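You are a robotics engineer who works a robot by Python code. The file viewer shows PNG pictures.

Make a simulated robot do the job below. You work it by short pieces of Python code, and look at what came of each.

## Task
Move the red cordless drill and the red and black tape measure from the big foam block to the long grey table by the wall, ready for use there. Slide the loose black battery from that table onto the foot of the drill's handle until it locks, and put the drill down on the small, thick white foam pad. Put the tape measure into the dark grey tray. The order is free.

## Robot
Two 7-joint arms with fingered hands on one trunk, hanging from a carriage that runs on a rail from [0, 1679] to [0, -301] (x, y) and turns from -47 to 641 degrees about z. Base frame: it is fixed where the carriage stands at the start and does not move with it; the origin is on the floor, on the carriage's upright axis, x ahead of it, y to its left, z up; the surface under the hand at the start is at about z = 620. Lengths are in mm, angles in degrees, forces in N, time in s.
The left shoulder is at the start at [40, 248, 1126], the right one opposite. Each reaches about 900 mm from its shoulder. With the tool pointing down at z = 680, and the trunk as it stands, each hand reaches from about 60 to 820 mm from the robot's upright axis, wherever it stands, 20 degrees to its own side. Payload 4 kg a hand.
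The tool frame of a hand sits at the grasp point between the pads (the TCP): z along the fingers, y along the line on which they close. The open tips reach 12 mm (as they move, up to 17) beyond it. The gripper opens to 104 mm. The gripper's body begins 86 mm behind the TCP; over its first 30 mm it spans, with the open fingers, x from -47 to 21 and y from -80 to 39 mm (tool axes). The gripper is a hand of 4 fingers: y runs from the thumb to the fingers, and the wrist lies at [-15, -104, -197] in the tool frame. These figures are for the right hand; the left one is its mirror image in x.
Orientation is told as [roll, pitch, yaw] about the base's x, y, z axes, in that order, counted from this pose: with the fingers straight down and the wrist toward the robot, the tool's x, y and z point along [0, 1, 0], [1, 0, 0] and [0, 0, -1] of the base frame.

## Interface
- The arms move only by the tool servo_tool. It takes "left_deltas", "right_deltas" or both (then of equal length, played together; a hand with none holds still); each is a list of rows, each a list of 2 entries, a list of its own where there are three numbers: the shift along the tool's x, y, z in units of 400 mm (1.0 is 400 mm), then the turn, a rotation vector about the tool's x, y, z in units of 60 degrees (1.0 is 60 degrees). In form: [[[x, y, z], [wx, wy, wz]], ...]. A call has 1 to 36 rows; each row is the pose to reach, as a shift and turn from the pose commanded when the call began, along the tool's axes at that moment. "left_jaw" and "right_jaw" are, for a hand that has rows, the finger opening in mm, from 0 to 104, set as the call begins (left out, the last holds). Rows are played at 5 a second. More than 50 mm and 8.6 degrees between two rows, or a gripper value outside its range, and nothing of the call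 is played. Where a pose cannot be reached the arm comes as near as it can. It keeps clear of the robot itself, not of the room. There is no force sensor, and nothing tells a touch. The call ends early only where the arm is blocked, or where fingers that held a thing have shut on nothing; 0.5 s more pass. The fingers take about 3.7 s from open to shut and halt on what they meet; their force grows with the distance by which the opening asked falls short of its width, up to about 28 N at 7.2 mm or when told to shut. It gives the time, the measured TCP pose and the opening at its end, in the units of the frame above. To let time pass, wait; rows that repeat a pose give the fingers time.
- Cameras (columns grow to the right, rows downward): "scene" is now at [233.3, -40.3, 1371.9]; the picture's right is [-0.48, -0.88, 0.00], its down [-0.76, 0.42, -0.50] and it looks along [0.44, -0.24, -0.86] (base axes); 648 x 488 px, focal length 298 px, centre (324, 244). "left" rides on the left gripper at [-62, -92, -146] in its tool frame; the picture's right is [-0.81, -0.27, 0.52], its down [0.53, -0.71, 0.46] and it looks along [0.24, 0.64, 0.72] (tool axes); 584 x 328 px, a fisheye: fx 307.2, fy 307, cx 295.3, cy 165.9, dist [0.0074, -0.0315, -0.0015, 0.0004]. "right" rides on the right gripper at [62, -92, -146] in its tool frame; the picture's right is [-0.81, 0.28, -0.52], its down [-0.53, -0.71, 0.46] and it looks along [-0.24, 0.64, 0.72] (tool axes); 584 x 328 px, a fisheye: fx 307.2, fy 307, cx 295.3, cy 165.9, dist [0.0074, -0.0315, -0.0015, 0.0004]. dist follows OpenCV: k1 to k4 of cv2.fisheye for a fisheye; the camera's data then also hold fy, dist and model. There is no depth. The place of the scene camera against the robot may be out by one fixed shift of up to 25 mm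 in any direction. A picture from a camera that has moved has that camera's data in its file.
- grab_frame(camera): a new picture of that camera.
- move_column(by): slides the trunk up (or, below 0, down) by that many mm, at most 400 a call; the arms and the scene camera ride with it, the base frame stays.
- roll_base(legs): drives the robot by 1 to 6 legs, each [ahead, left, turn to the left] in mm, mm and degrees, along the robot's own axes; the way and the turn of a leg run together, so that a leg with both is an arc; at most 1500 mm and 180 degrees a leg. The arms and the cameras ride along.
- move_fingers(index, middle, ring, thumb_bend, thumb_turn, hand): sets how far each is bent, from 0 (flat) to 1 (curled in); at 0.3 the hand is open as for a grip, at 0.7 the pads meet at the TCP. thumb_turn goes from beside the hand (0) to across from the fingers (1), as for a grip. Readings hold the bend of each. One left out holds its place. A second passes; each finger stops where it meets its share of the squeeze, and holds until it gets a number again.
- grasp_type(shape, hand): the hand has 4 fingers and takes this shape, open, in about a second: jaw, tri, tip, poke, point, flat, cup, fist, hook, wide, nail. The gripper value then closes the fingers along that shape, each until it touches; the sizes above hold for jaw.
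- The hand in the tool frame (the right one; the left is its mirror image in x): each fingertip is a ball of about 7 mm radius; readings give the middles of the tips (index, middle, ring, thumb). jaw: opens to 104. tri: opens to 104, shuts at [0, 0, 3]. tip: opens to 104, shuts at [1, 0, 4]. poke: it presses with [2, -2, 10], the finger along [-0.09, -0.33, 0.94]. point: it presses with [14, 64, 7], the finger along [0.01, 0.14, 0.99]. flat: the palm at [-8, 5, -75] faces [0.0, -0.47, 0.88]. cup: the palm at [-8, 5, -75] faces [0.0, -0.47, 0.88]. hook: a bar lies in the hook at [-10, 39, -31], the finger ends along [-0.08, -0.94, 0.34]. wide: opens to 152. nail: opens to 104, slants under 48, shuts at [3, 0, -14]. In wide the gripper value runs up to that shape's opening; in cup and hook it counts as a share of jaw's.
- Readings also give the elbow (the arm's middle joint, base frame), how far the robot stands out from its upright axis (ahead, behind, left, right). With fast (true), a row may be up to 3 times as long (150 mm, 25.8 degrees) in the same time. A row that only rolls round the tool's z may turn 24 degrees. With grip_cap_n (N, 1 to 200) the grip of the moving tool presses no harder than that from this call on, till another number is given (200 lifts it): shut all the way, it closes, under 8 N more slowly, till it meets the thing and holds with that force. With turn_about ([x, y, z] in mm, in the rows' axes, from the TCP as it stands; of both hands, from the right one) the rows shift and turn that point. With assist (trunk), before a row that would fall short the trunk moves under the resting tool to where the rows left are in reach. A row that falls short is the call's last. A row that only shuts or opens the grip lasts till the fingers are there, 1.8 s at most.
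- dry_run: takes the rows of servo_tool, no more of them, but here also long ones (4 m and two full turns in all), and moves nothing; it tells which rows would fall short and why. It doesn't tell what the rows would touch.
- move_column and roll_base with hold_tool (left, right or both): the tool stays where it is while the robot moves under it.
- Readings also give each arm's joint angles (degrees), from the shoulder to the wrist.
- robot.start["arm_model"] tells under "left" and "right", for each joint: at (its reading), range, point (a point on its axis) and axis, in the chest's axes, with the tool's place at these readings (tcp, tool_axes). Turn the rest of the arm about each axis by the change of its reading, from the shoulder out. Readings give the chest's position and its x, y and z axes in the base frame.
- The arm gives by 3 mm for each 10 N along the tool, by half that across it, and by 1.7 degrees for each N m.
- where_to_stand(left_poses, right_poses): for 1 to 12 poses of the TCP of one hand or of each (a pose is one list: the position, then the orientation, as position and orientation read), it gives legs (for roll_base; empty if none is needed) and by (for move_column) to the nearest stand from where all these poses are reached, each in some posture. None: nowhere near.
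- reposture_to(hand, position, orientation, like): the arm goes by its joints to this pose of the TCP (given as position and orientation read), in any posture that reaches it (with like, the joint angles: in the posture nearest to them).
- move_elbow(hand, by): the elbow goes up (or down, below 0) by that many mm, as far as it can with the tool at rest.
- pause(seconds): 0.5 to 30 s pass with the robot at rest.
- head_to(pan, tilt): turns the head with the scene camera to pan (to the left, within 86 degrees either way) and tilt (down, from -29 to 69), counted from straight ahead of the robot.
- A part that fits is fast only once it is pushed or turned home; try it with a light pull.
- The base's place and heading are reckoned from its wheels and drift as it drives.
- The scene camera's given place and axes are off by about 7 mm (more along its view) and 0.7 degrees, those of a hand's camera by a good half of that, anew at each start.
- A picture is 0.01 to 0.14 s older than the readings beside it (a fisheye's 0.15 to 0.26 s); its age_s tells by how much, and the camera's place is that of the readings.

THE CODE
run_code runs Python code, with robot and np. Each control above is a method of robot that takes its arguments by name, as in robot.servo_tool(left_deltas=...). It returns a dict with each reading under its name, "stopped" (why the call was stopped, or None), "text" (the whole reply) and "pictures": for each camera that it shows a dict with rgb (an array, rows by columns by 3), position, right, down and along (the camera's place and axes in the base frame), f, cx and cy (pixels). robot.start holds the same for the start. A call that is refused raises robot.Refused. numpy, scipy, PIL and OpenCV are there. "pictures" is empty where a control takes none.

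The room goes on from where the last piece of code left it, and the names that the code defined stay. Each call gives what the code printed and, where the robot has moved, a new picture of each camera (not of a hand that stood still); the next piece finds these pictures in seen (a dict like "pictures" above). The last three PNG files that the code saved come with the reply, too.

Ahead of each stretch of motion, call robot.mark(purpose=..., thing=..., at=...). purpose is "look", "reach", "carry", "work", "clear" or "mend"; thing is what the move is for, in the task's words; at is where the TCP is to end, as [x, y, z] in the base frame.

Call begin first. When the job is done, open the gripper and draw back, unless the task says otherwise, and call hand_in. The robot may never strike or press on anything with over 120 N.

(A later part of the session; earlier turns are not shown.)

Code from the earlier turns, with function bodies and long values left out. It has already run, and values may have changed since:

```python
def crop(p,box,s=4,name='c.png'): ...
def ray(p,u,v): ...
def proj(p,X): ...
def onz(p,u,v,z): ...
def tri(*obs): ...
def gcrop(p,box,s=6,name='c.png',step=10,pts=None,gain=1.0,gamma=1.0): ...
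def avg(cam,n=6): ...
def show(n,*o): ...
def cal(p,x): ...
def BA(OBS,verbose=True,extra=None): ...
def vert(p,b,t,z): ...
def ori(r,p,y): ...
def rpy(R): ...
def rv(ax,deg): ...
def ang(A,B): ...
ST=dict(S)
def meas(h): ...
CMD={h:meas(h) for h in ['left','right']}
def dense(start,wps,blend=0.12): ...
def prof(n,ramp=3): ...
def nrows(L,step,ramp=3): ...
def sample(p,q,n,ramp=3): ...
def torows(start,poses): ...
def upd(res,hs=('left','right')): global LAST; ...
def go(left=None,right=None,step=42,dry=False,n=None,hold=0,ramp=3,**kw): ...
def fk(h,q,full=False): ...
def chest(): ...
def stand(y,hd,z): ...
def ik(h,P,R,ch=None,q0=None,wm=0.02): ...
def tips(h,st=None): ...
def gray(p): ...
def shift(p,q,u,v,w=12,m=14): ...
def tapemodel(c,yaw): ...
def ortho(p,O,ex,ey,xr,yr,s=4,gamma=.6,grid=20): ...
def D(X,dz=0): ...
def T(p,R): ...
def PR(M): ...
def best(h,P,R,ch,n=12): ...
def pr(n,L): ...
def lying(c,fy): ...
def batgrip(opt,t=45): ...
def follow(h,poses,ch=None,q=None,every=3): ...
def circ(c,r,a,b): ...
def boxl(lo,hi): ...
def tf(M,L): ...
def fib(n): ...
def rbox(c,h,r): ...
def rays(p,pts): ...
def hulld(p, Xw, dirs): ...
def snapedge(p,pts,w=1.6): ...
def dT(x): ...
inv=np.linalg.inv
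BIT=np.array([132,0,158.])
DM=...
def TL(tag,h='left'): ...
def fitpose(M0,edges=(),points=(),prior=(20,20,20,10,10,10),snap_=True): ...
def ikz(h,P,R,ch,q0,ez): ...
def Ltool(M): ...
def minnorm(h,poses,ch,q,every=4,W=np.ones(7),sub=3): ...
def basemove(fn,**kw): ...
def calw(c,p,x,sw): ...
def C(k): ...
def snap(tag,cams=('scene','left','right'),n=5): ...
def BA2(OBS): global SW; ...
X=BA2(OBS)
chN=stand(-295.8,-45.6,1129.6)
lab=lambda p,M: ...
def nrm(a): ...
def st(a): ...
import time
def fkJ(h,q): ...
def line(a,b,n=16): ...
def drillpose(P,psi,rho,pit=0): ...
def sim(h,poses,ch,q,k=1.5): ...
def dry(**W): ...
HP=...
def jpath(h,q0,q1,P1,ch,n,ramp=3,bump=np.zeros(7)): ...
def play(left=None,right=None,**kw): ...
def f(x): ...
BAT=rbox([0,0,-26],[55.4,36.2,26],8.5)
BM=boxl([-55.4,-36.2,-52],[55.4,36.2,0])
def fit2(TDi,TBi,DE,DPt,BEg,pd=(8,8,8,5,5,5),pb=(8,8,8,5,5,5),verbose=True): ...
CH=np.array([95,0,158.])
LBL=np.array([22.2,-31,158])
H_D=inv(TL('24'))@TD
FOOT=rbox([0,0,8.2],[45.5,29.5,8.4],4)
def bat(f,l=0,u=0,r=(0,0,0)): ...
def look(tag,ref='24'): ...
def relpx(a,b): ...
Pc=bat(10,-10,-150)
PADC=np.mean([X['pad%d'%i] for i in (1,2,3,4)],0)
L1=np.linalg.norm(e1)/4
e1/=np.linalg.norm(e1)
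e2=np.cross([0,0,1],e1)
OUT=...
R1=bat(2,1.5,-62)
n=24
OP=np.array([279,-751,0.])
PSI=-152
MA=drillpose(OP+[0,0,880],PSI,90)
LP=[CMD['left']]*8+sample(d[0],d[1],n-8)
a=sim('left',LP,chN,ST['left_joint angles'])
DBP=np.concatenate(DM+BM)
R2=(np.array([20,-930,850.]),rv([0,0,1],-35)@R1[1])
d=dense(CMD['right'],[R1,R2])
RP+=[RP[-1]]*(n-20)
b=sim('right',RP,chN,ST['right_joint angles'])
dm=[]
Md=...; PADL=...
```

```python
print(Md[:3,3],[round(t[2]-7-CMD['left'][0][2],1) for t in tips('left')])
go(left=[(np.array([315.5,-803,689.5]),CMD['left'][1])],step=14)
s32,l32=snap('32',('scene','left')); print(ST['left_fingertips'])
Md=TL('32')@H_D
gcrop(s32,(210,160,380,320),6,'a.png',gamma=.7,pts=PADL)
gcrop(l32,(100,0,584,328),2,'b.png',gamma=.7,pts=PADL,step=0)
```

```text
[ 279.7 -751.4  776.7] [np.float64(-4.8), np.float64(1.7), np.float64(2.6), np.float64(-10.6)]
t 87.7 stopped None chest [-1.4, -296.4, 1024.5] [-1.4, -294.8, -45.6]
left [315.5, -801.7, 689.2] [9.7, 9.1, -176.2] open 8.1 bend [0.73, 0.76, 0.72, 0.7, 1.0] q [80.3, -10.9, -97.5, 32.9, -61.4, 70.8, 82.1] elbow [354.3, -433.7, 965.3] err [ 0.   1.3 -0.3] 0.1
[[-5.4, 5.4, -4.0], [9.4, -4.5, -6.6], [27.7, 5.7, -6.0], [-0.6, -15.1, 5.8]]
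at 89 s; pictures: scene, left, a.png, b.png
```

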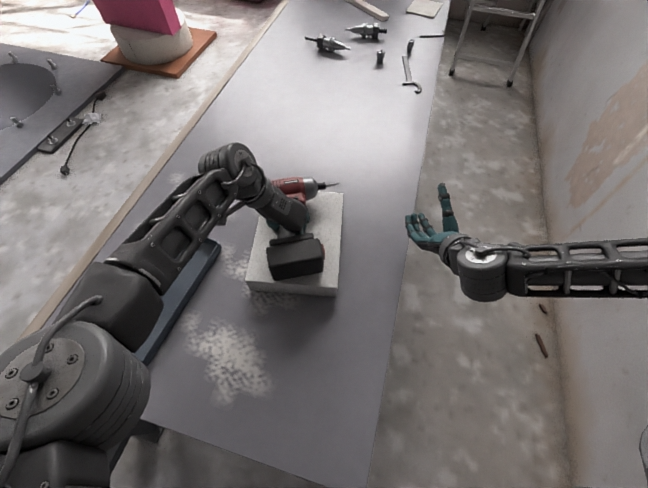

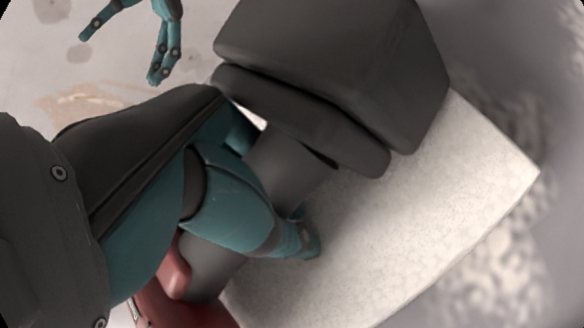

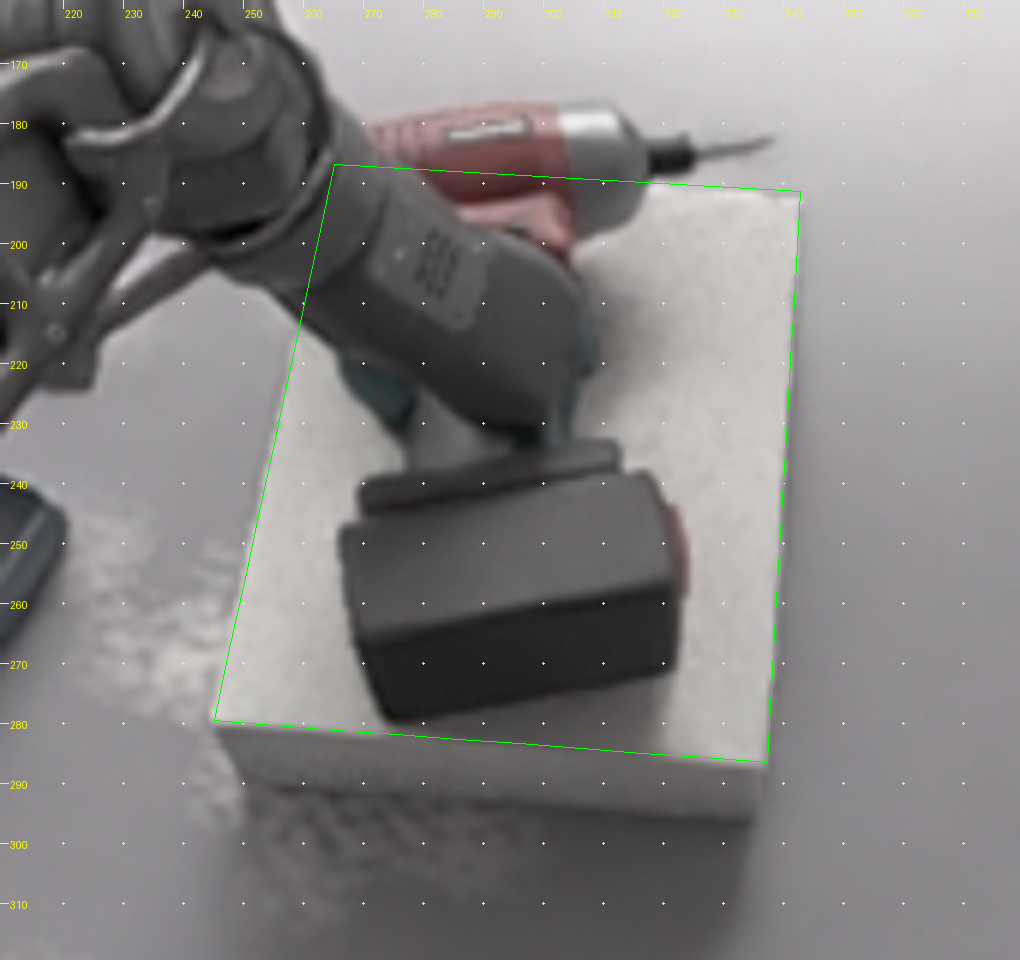

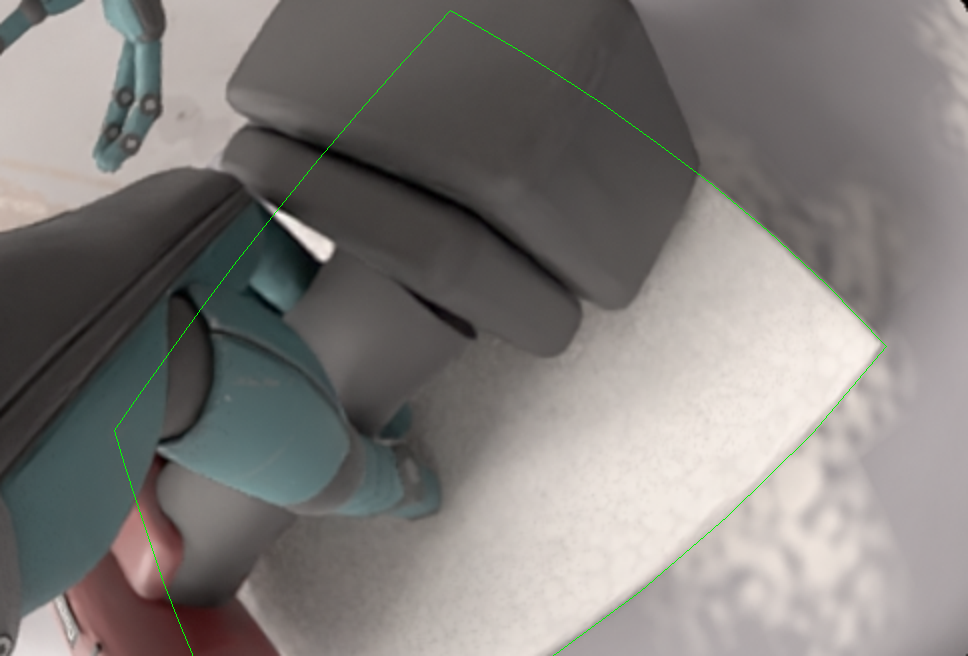

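```python
p0,Rr=CMD['left']
robot.mark(purpose='clear',thing='red cordless drill',at=[400,-740,850])
play(left=[(p0+[0,0,z],Rr) for z in (0,0,0.3,1,2,3,4,5,6,6.7,7.3,7.5)],left_jaw=72)
s33,l33=snap('33',('scene','left')); print(ST['left_fingertips'])
Mp=drillpose([279,-752,714.5],PSI,90)
print(tf(inv(Mp),[tips('left')])[0])
gcrop(s33,(210,160,380,320),6,'a.png',gamma=.7,pts=PADL+tf(Mp,DM+BM))
gcrop(l33,(100,0,584,328),2,'b.png',gamma=.7,pts=PADL+tf(Mp,DM+BM),step=0)
```

```text
t 94.3 stopped None chest [1.1, -296.5, 1023.4] [-1.4, -294.9, -45.6]
left [315.7, -801.0, 696.0] [9.6, 9.1, -176.2] open 72.1 bend [0.43, 0.42, 0.42, 0.42, 0.99] q [81.0, -10.2, -97.3, 34.3, -61.3, 71.0, 83.0] elbow [358.5, -434.3, 969.4] err [ 0.2  2.  -1. ] 0.14
[[-6.4, 42.9, 4.5], [11.7, 42.5, 4.0], [27.1, 44.5, 0.1], [0.0, -44.4, 3.0]]
[[ 26.2  30.7  38.4]
 [ 33.6  27.2  54.6]
 [ 42.3  21.2  66.6]
 [-49.6  14.4  79.1]]
at 95 s; pictures: scene, left, a.png, b.png
```

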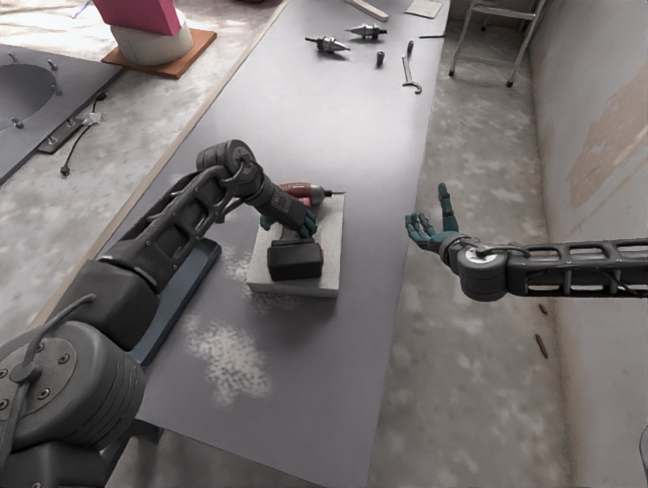

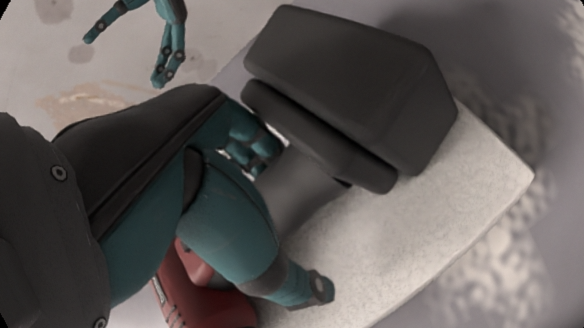

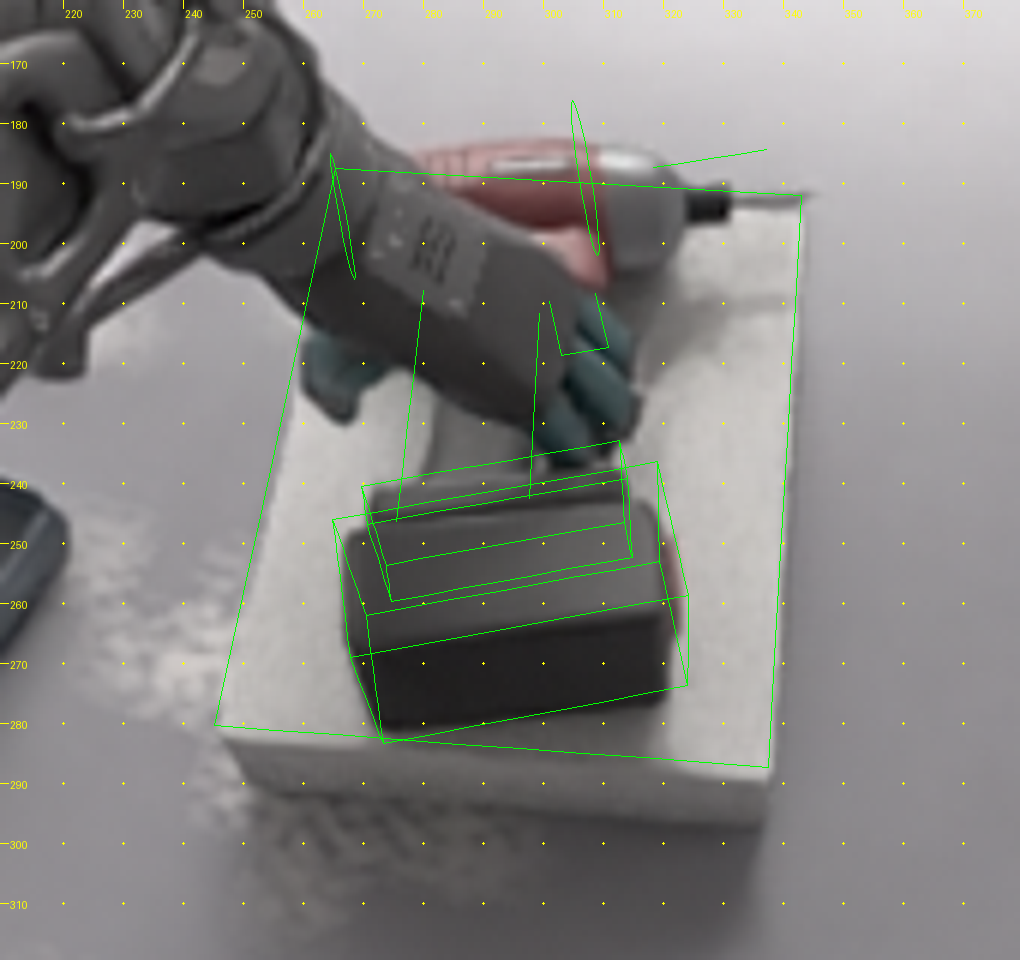

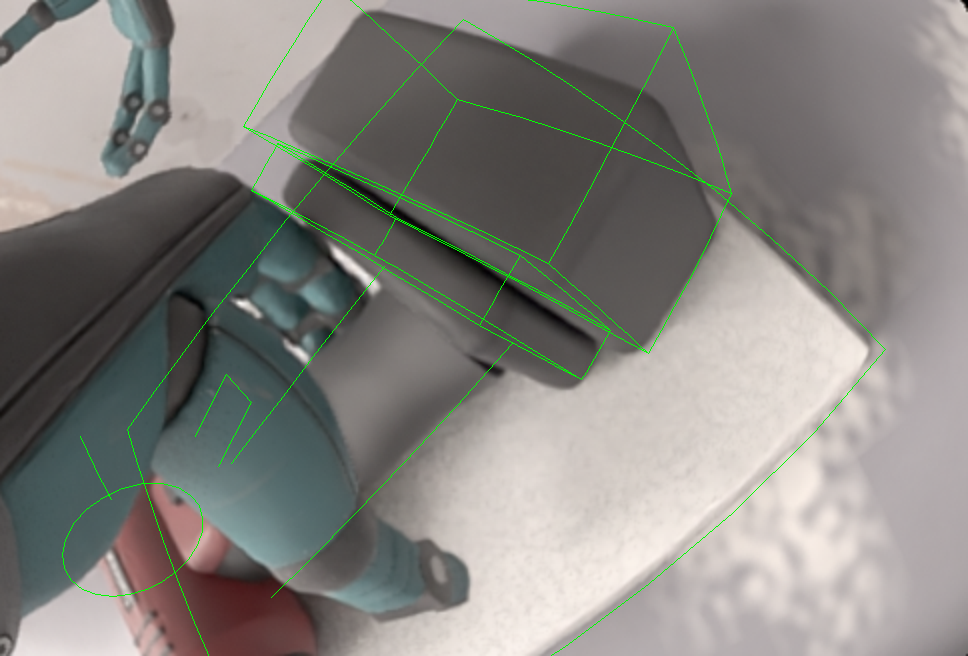

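```python
BATD=BAT+[2.5,0,0]
Mp2=fitpose(Mp@dT(np.array([0,4,0,0,6,0.])),[('l33',BATD,[(245,60),(255,41),(270,17),(288,5),(330,13),(380,29),(420,44),(440,70),(457,108),(445,138),(427,168)],1),('l33',FOOT,[(242,95),(249,82),(381,194),(396,183),(365,190)],1),
 ('s33',BATD,[(267,252),(269,268),(273,281.5),(295,280),(318,277.5),(321,268)],1)],[('s33',BIT,(346,192),1),('s33',CH,(327,193.5),1),('s33',LBL,(298,186.7),1)])
print(Mp2[:3,3],np.round(Mp2[:3,:3],2).tolist()); print(tf(inv(Mp2),[tips('left')])[0])
for dvec in ([0,0,40],-40*CMD['left'][1][:,2]): print(tf(inv(Mp2),[tips('left')+dvec])[0])
```

```text
dx [ 0.7  7.   1.7 -2.3 -0.6 -0.2] sd [0.5 0.6 0.3 0.5 0.5 0.7] res [-0.2 -0.1 -0.2 -1.1 -0.5 -0.2 -0.  -0.1 -0.4  0.7  0.9  1.9  2.  -0.7
 -1.8 -0.7  1.4  1.2  1.1  0.4  1.1 -1.7 -1.9 -0.3  2.2 -0.5  0.8  0.1]
[ 279.  -753.8  703.5] [[-0.92, -0.02, 0.38], [-0.38, 0.04, -0.92], [0.0, -1.0, -0.04]]
[[ 21.7  18.2  39.8]
 [ 27.6  14.   56.4]
 [ 35.1   7.5  69. ]
 [-57.6   0.2  72.5]]
[[ 21.8 -21.8  38.2]
 [ 27.7 -26.   54.8]
 [ 35.2 -32.5  67.4]
 [-57.4 -39.7  70.9]]
[[ 25.5 -20.4  29.9]
 [ 31.4 -24.6  46.5]
 [ 38.9 -31.1  59.1]
 [-53.8 -38.3  62.6]]
at 95 s; pictures: none, as the robot has not moved
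```

```python
p0,Rr=CMD['left']; fw,uw=Mp2[:3,0],Mp2[:3,2]
w=[(p0+5*fw-1.5*uw+[0,0,4],Rr),(p0+8*fw-3*uw+[0,0,14],Rr),(p0+8*fw-4*uw+[0,0,30],Rr),(p0+8*fw-4*uw+[0,0,55],Rr),(p0+5*fw-4*uw+[0,0,85],Rr)]
end=(np.array([440,-700,880.]),rv([0,0,1],18)@Rr)
d=dense(w[-1],[end]); w+=sample(d[0],d[1],7,ramp=2)
robot.mark(purpose='clear',thing='red cordless drill',at=end[0].tolist())
play(left=w)
s34,l34=snap('34',('scene','left'))
gcrop(s34,(210,160,380,320),6,'a.png',gamma=.7,pts=PADL,step=0)
gcrop(l34,(0,0,584,328),2,'b.png',gamma=.7,step=0)
print(shift(s33,s34,325,193,12,8),shift(s33,s34,315,272,12,8))
```

```text
t 98.1 stopped None chest [1.1, -296.2, 1023.4] [-1.4, -294.8, -45.6]
left [440.1, -700.0, 879.1] [10.0, 8.9, -158.6] open 73.3 bend [0.42, 0.42, 0.42, 0.42, 0.99] q [98.7, 22.6, -93.5, 70.4, -59.5, 73.6, 107.9] elbow [489.5, -307.8, 1068.0] err [ 0.1  0.  -0.9] 0.55
[-0.1, 0.4, 0.98] [-0.1, 0.2, 1.0]
at 99 s; pictures: scene, left, a.png, b.png
```

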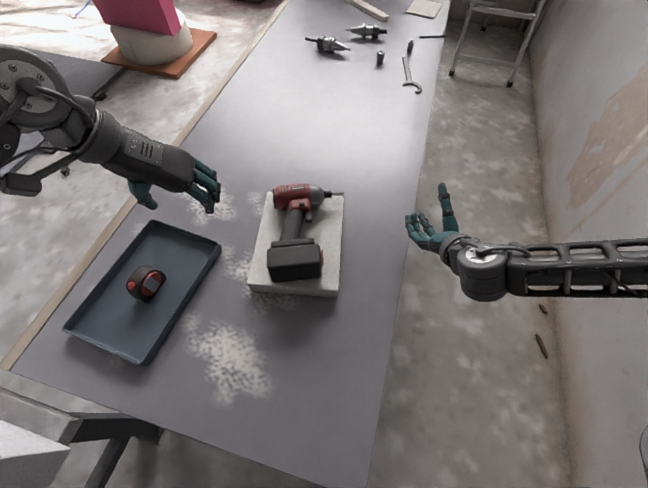

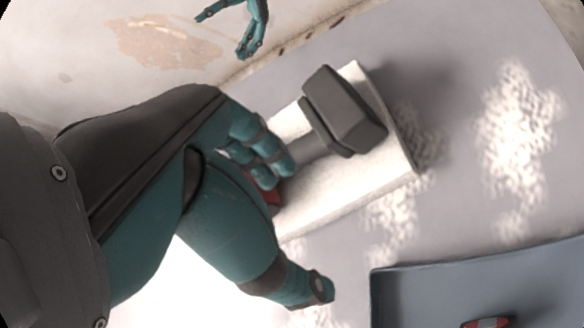

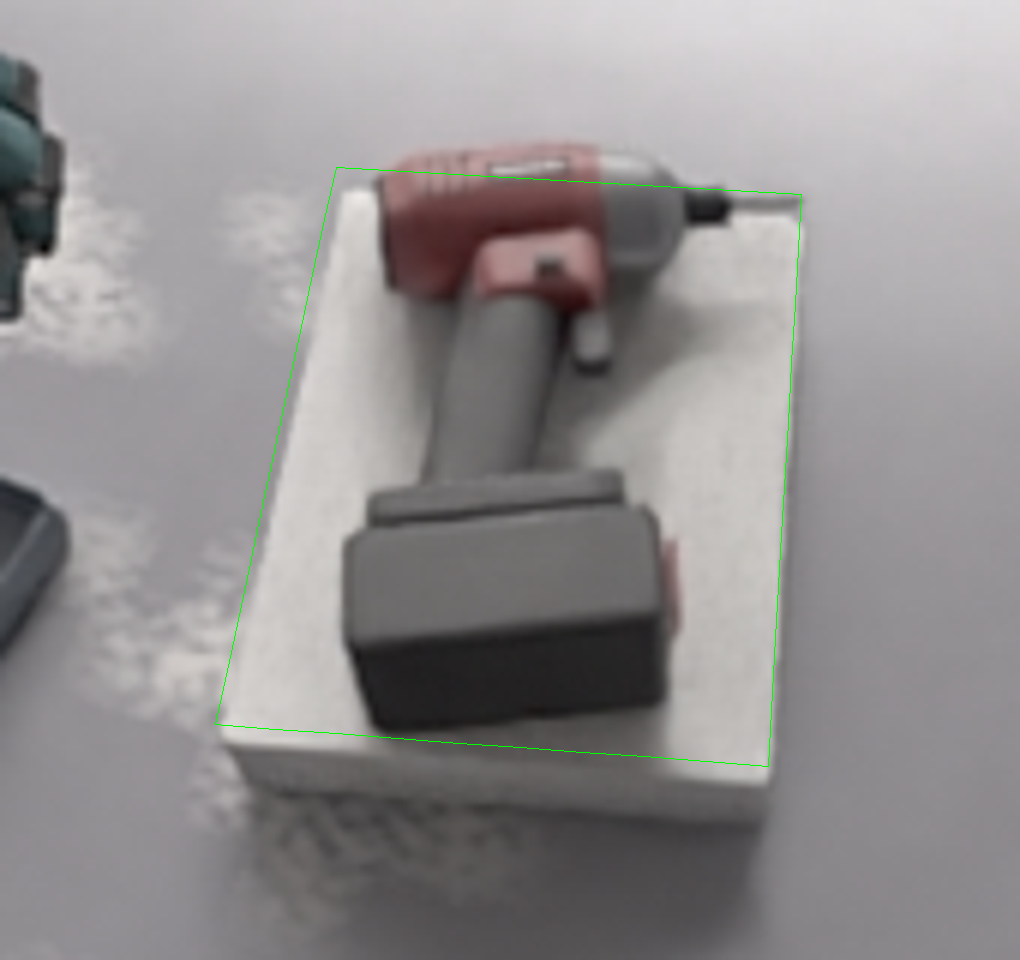

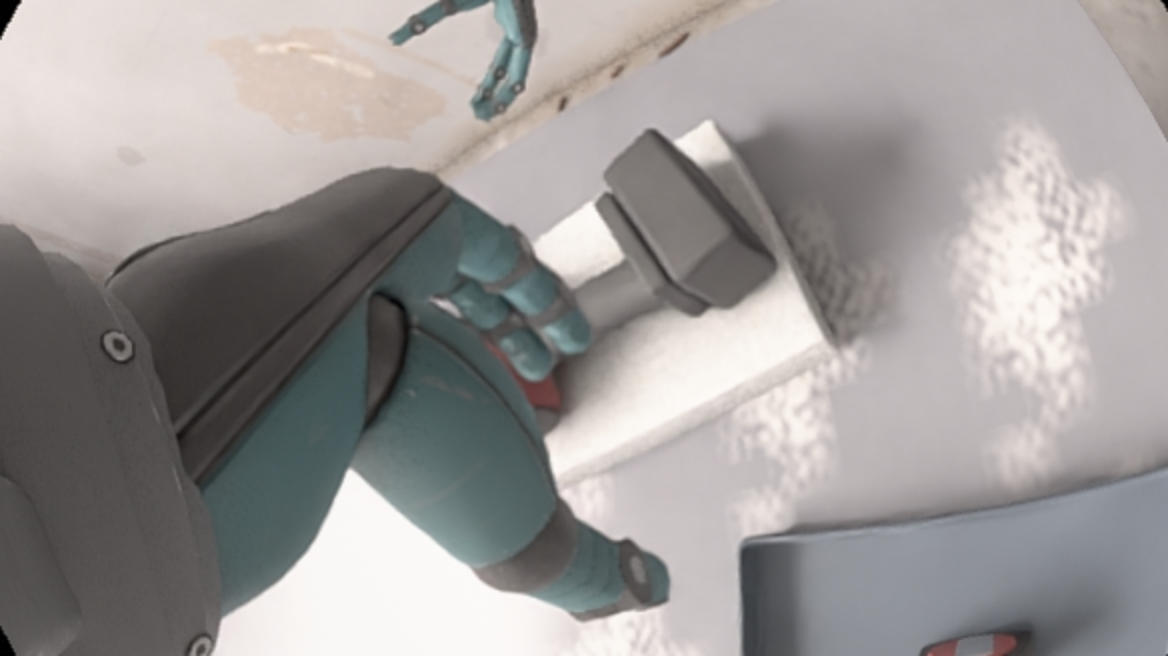

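```python
time.sleep(2)
s35,l35=snap('35',('scene','left'))
print('chuck',shift(s34,s35,325,193,12,8),'battery',shift(s34,s35,315,272,12,8),'tape',shift(s34,s35,146,284,14,8),'left cam',shift(l34,l35,345,110,30,8))
print('pad corners',onz(s35,246.5,283,671),onz(s35,338,290,671),X['pad1'],X['pad2'])
print('tray corner',onz(s35,63,329,646),X['tray1'])
gcrop(s35,(40,150,380,380),3,'a.png',gamma=.8,step=0)
```

```text
chuck [-0.0, -0.0, 1.0] battery [0.0, -0.0, 1.0] tape [-0.0, 0.0, 1.0] left cam [-0.0, 0.0, 1.0]
pad corners [ 361.6 -666.9  671. ] [ 167.4 -706.8  671. ] [ 364.3 -670.1  677. ] [ 169.7 -709.8  678.4]
tray corner [ 695.7 -473.4  646. ] [ 694.  -473.9  646.5]
at 102 s; pictures: a.png
```

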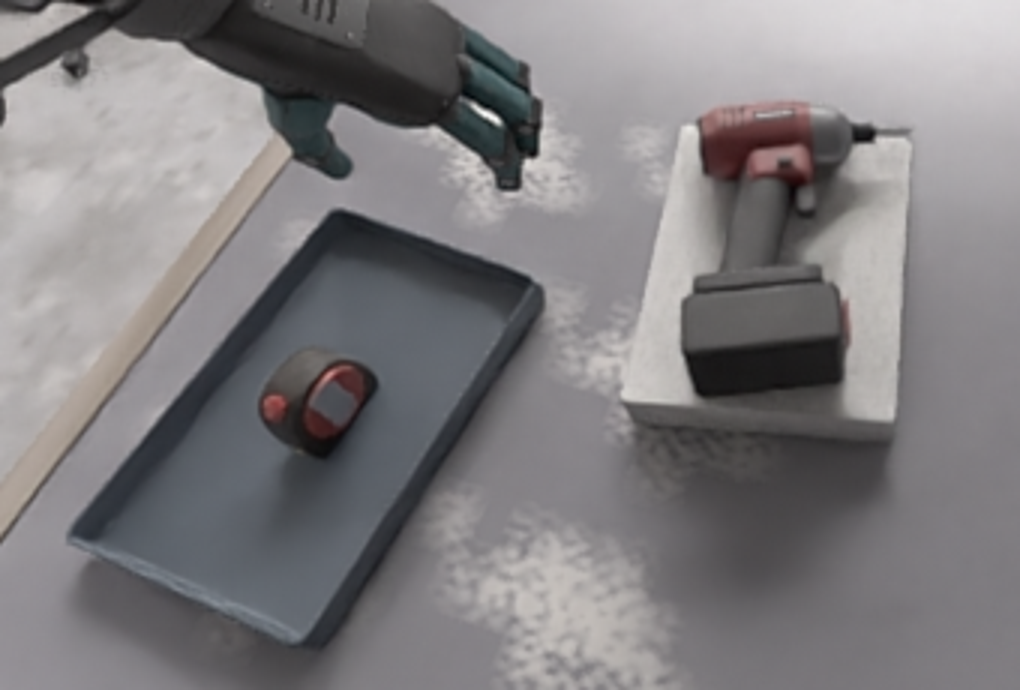

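Request:
hand_in()

```text
Handed in.
```

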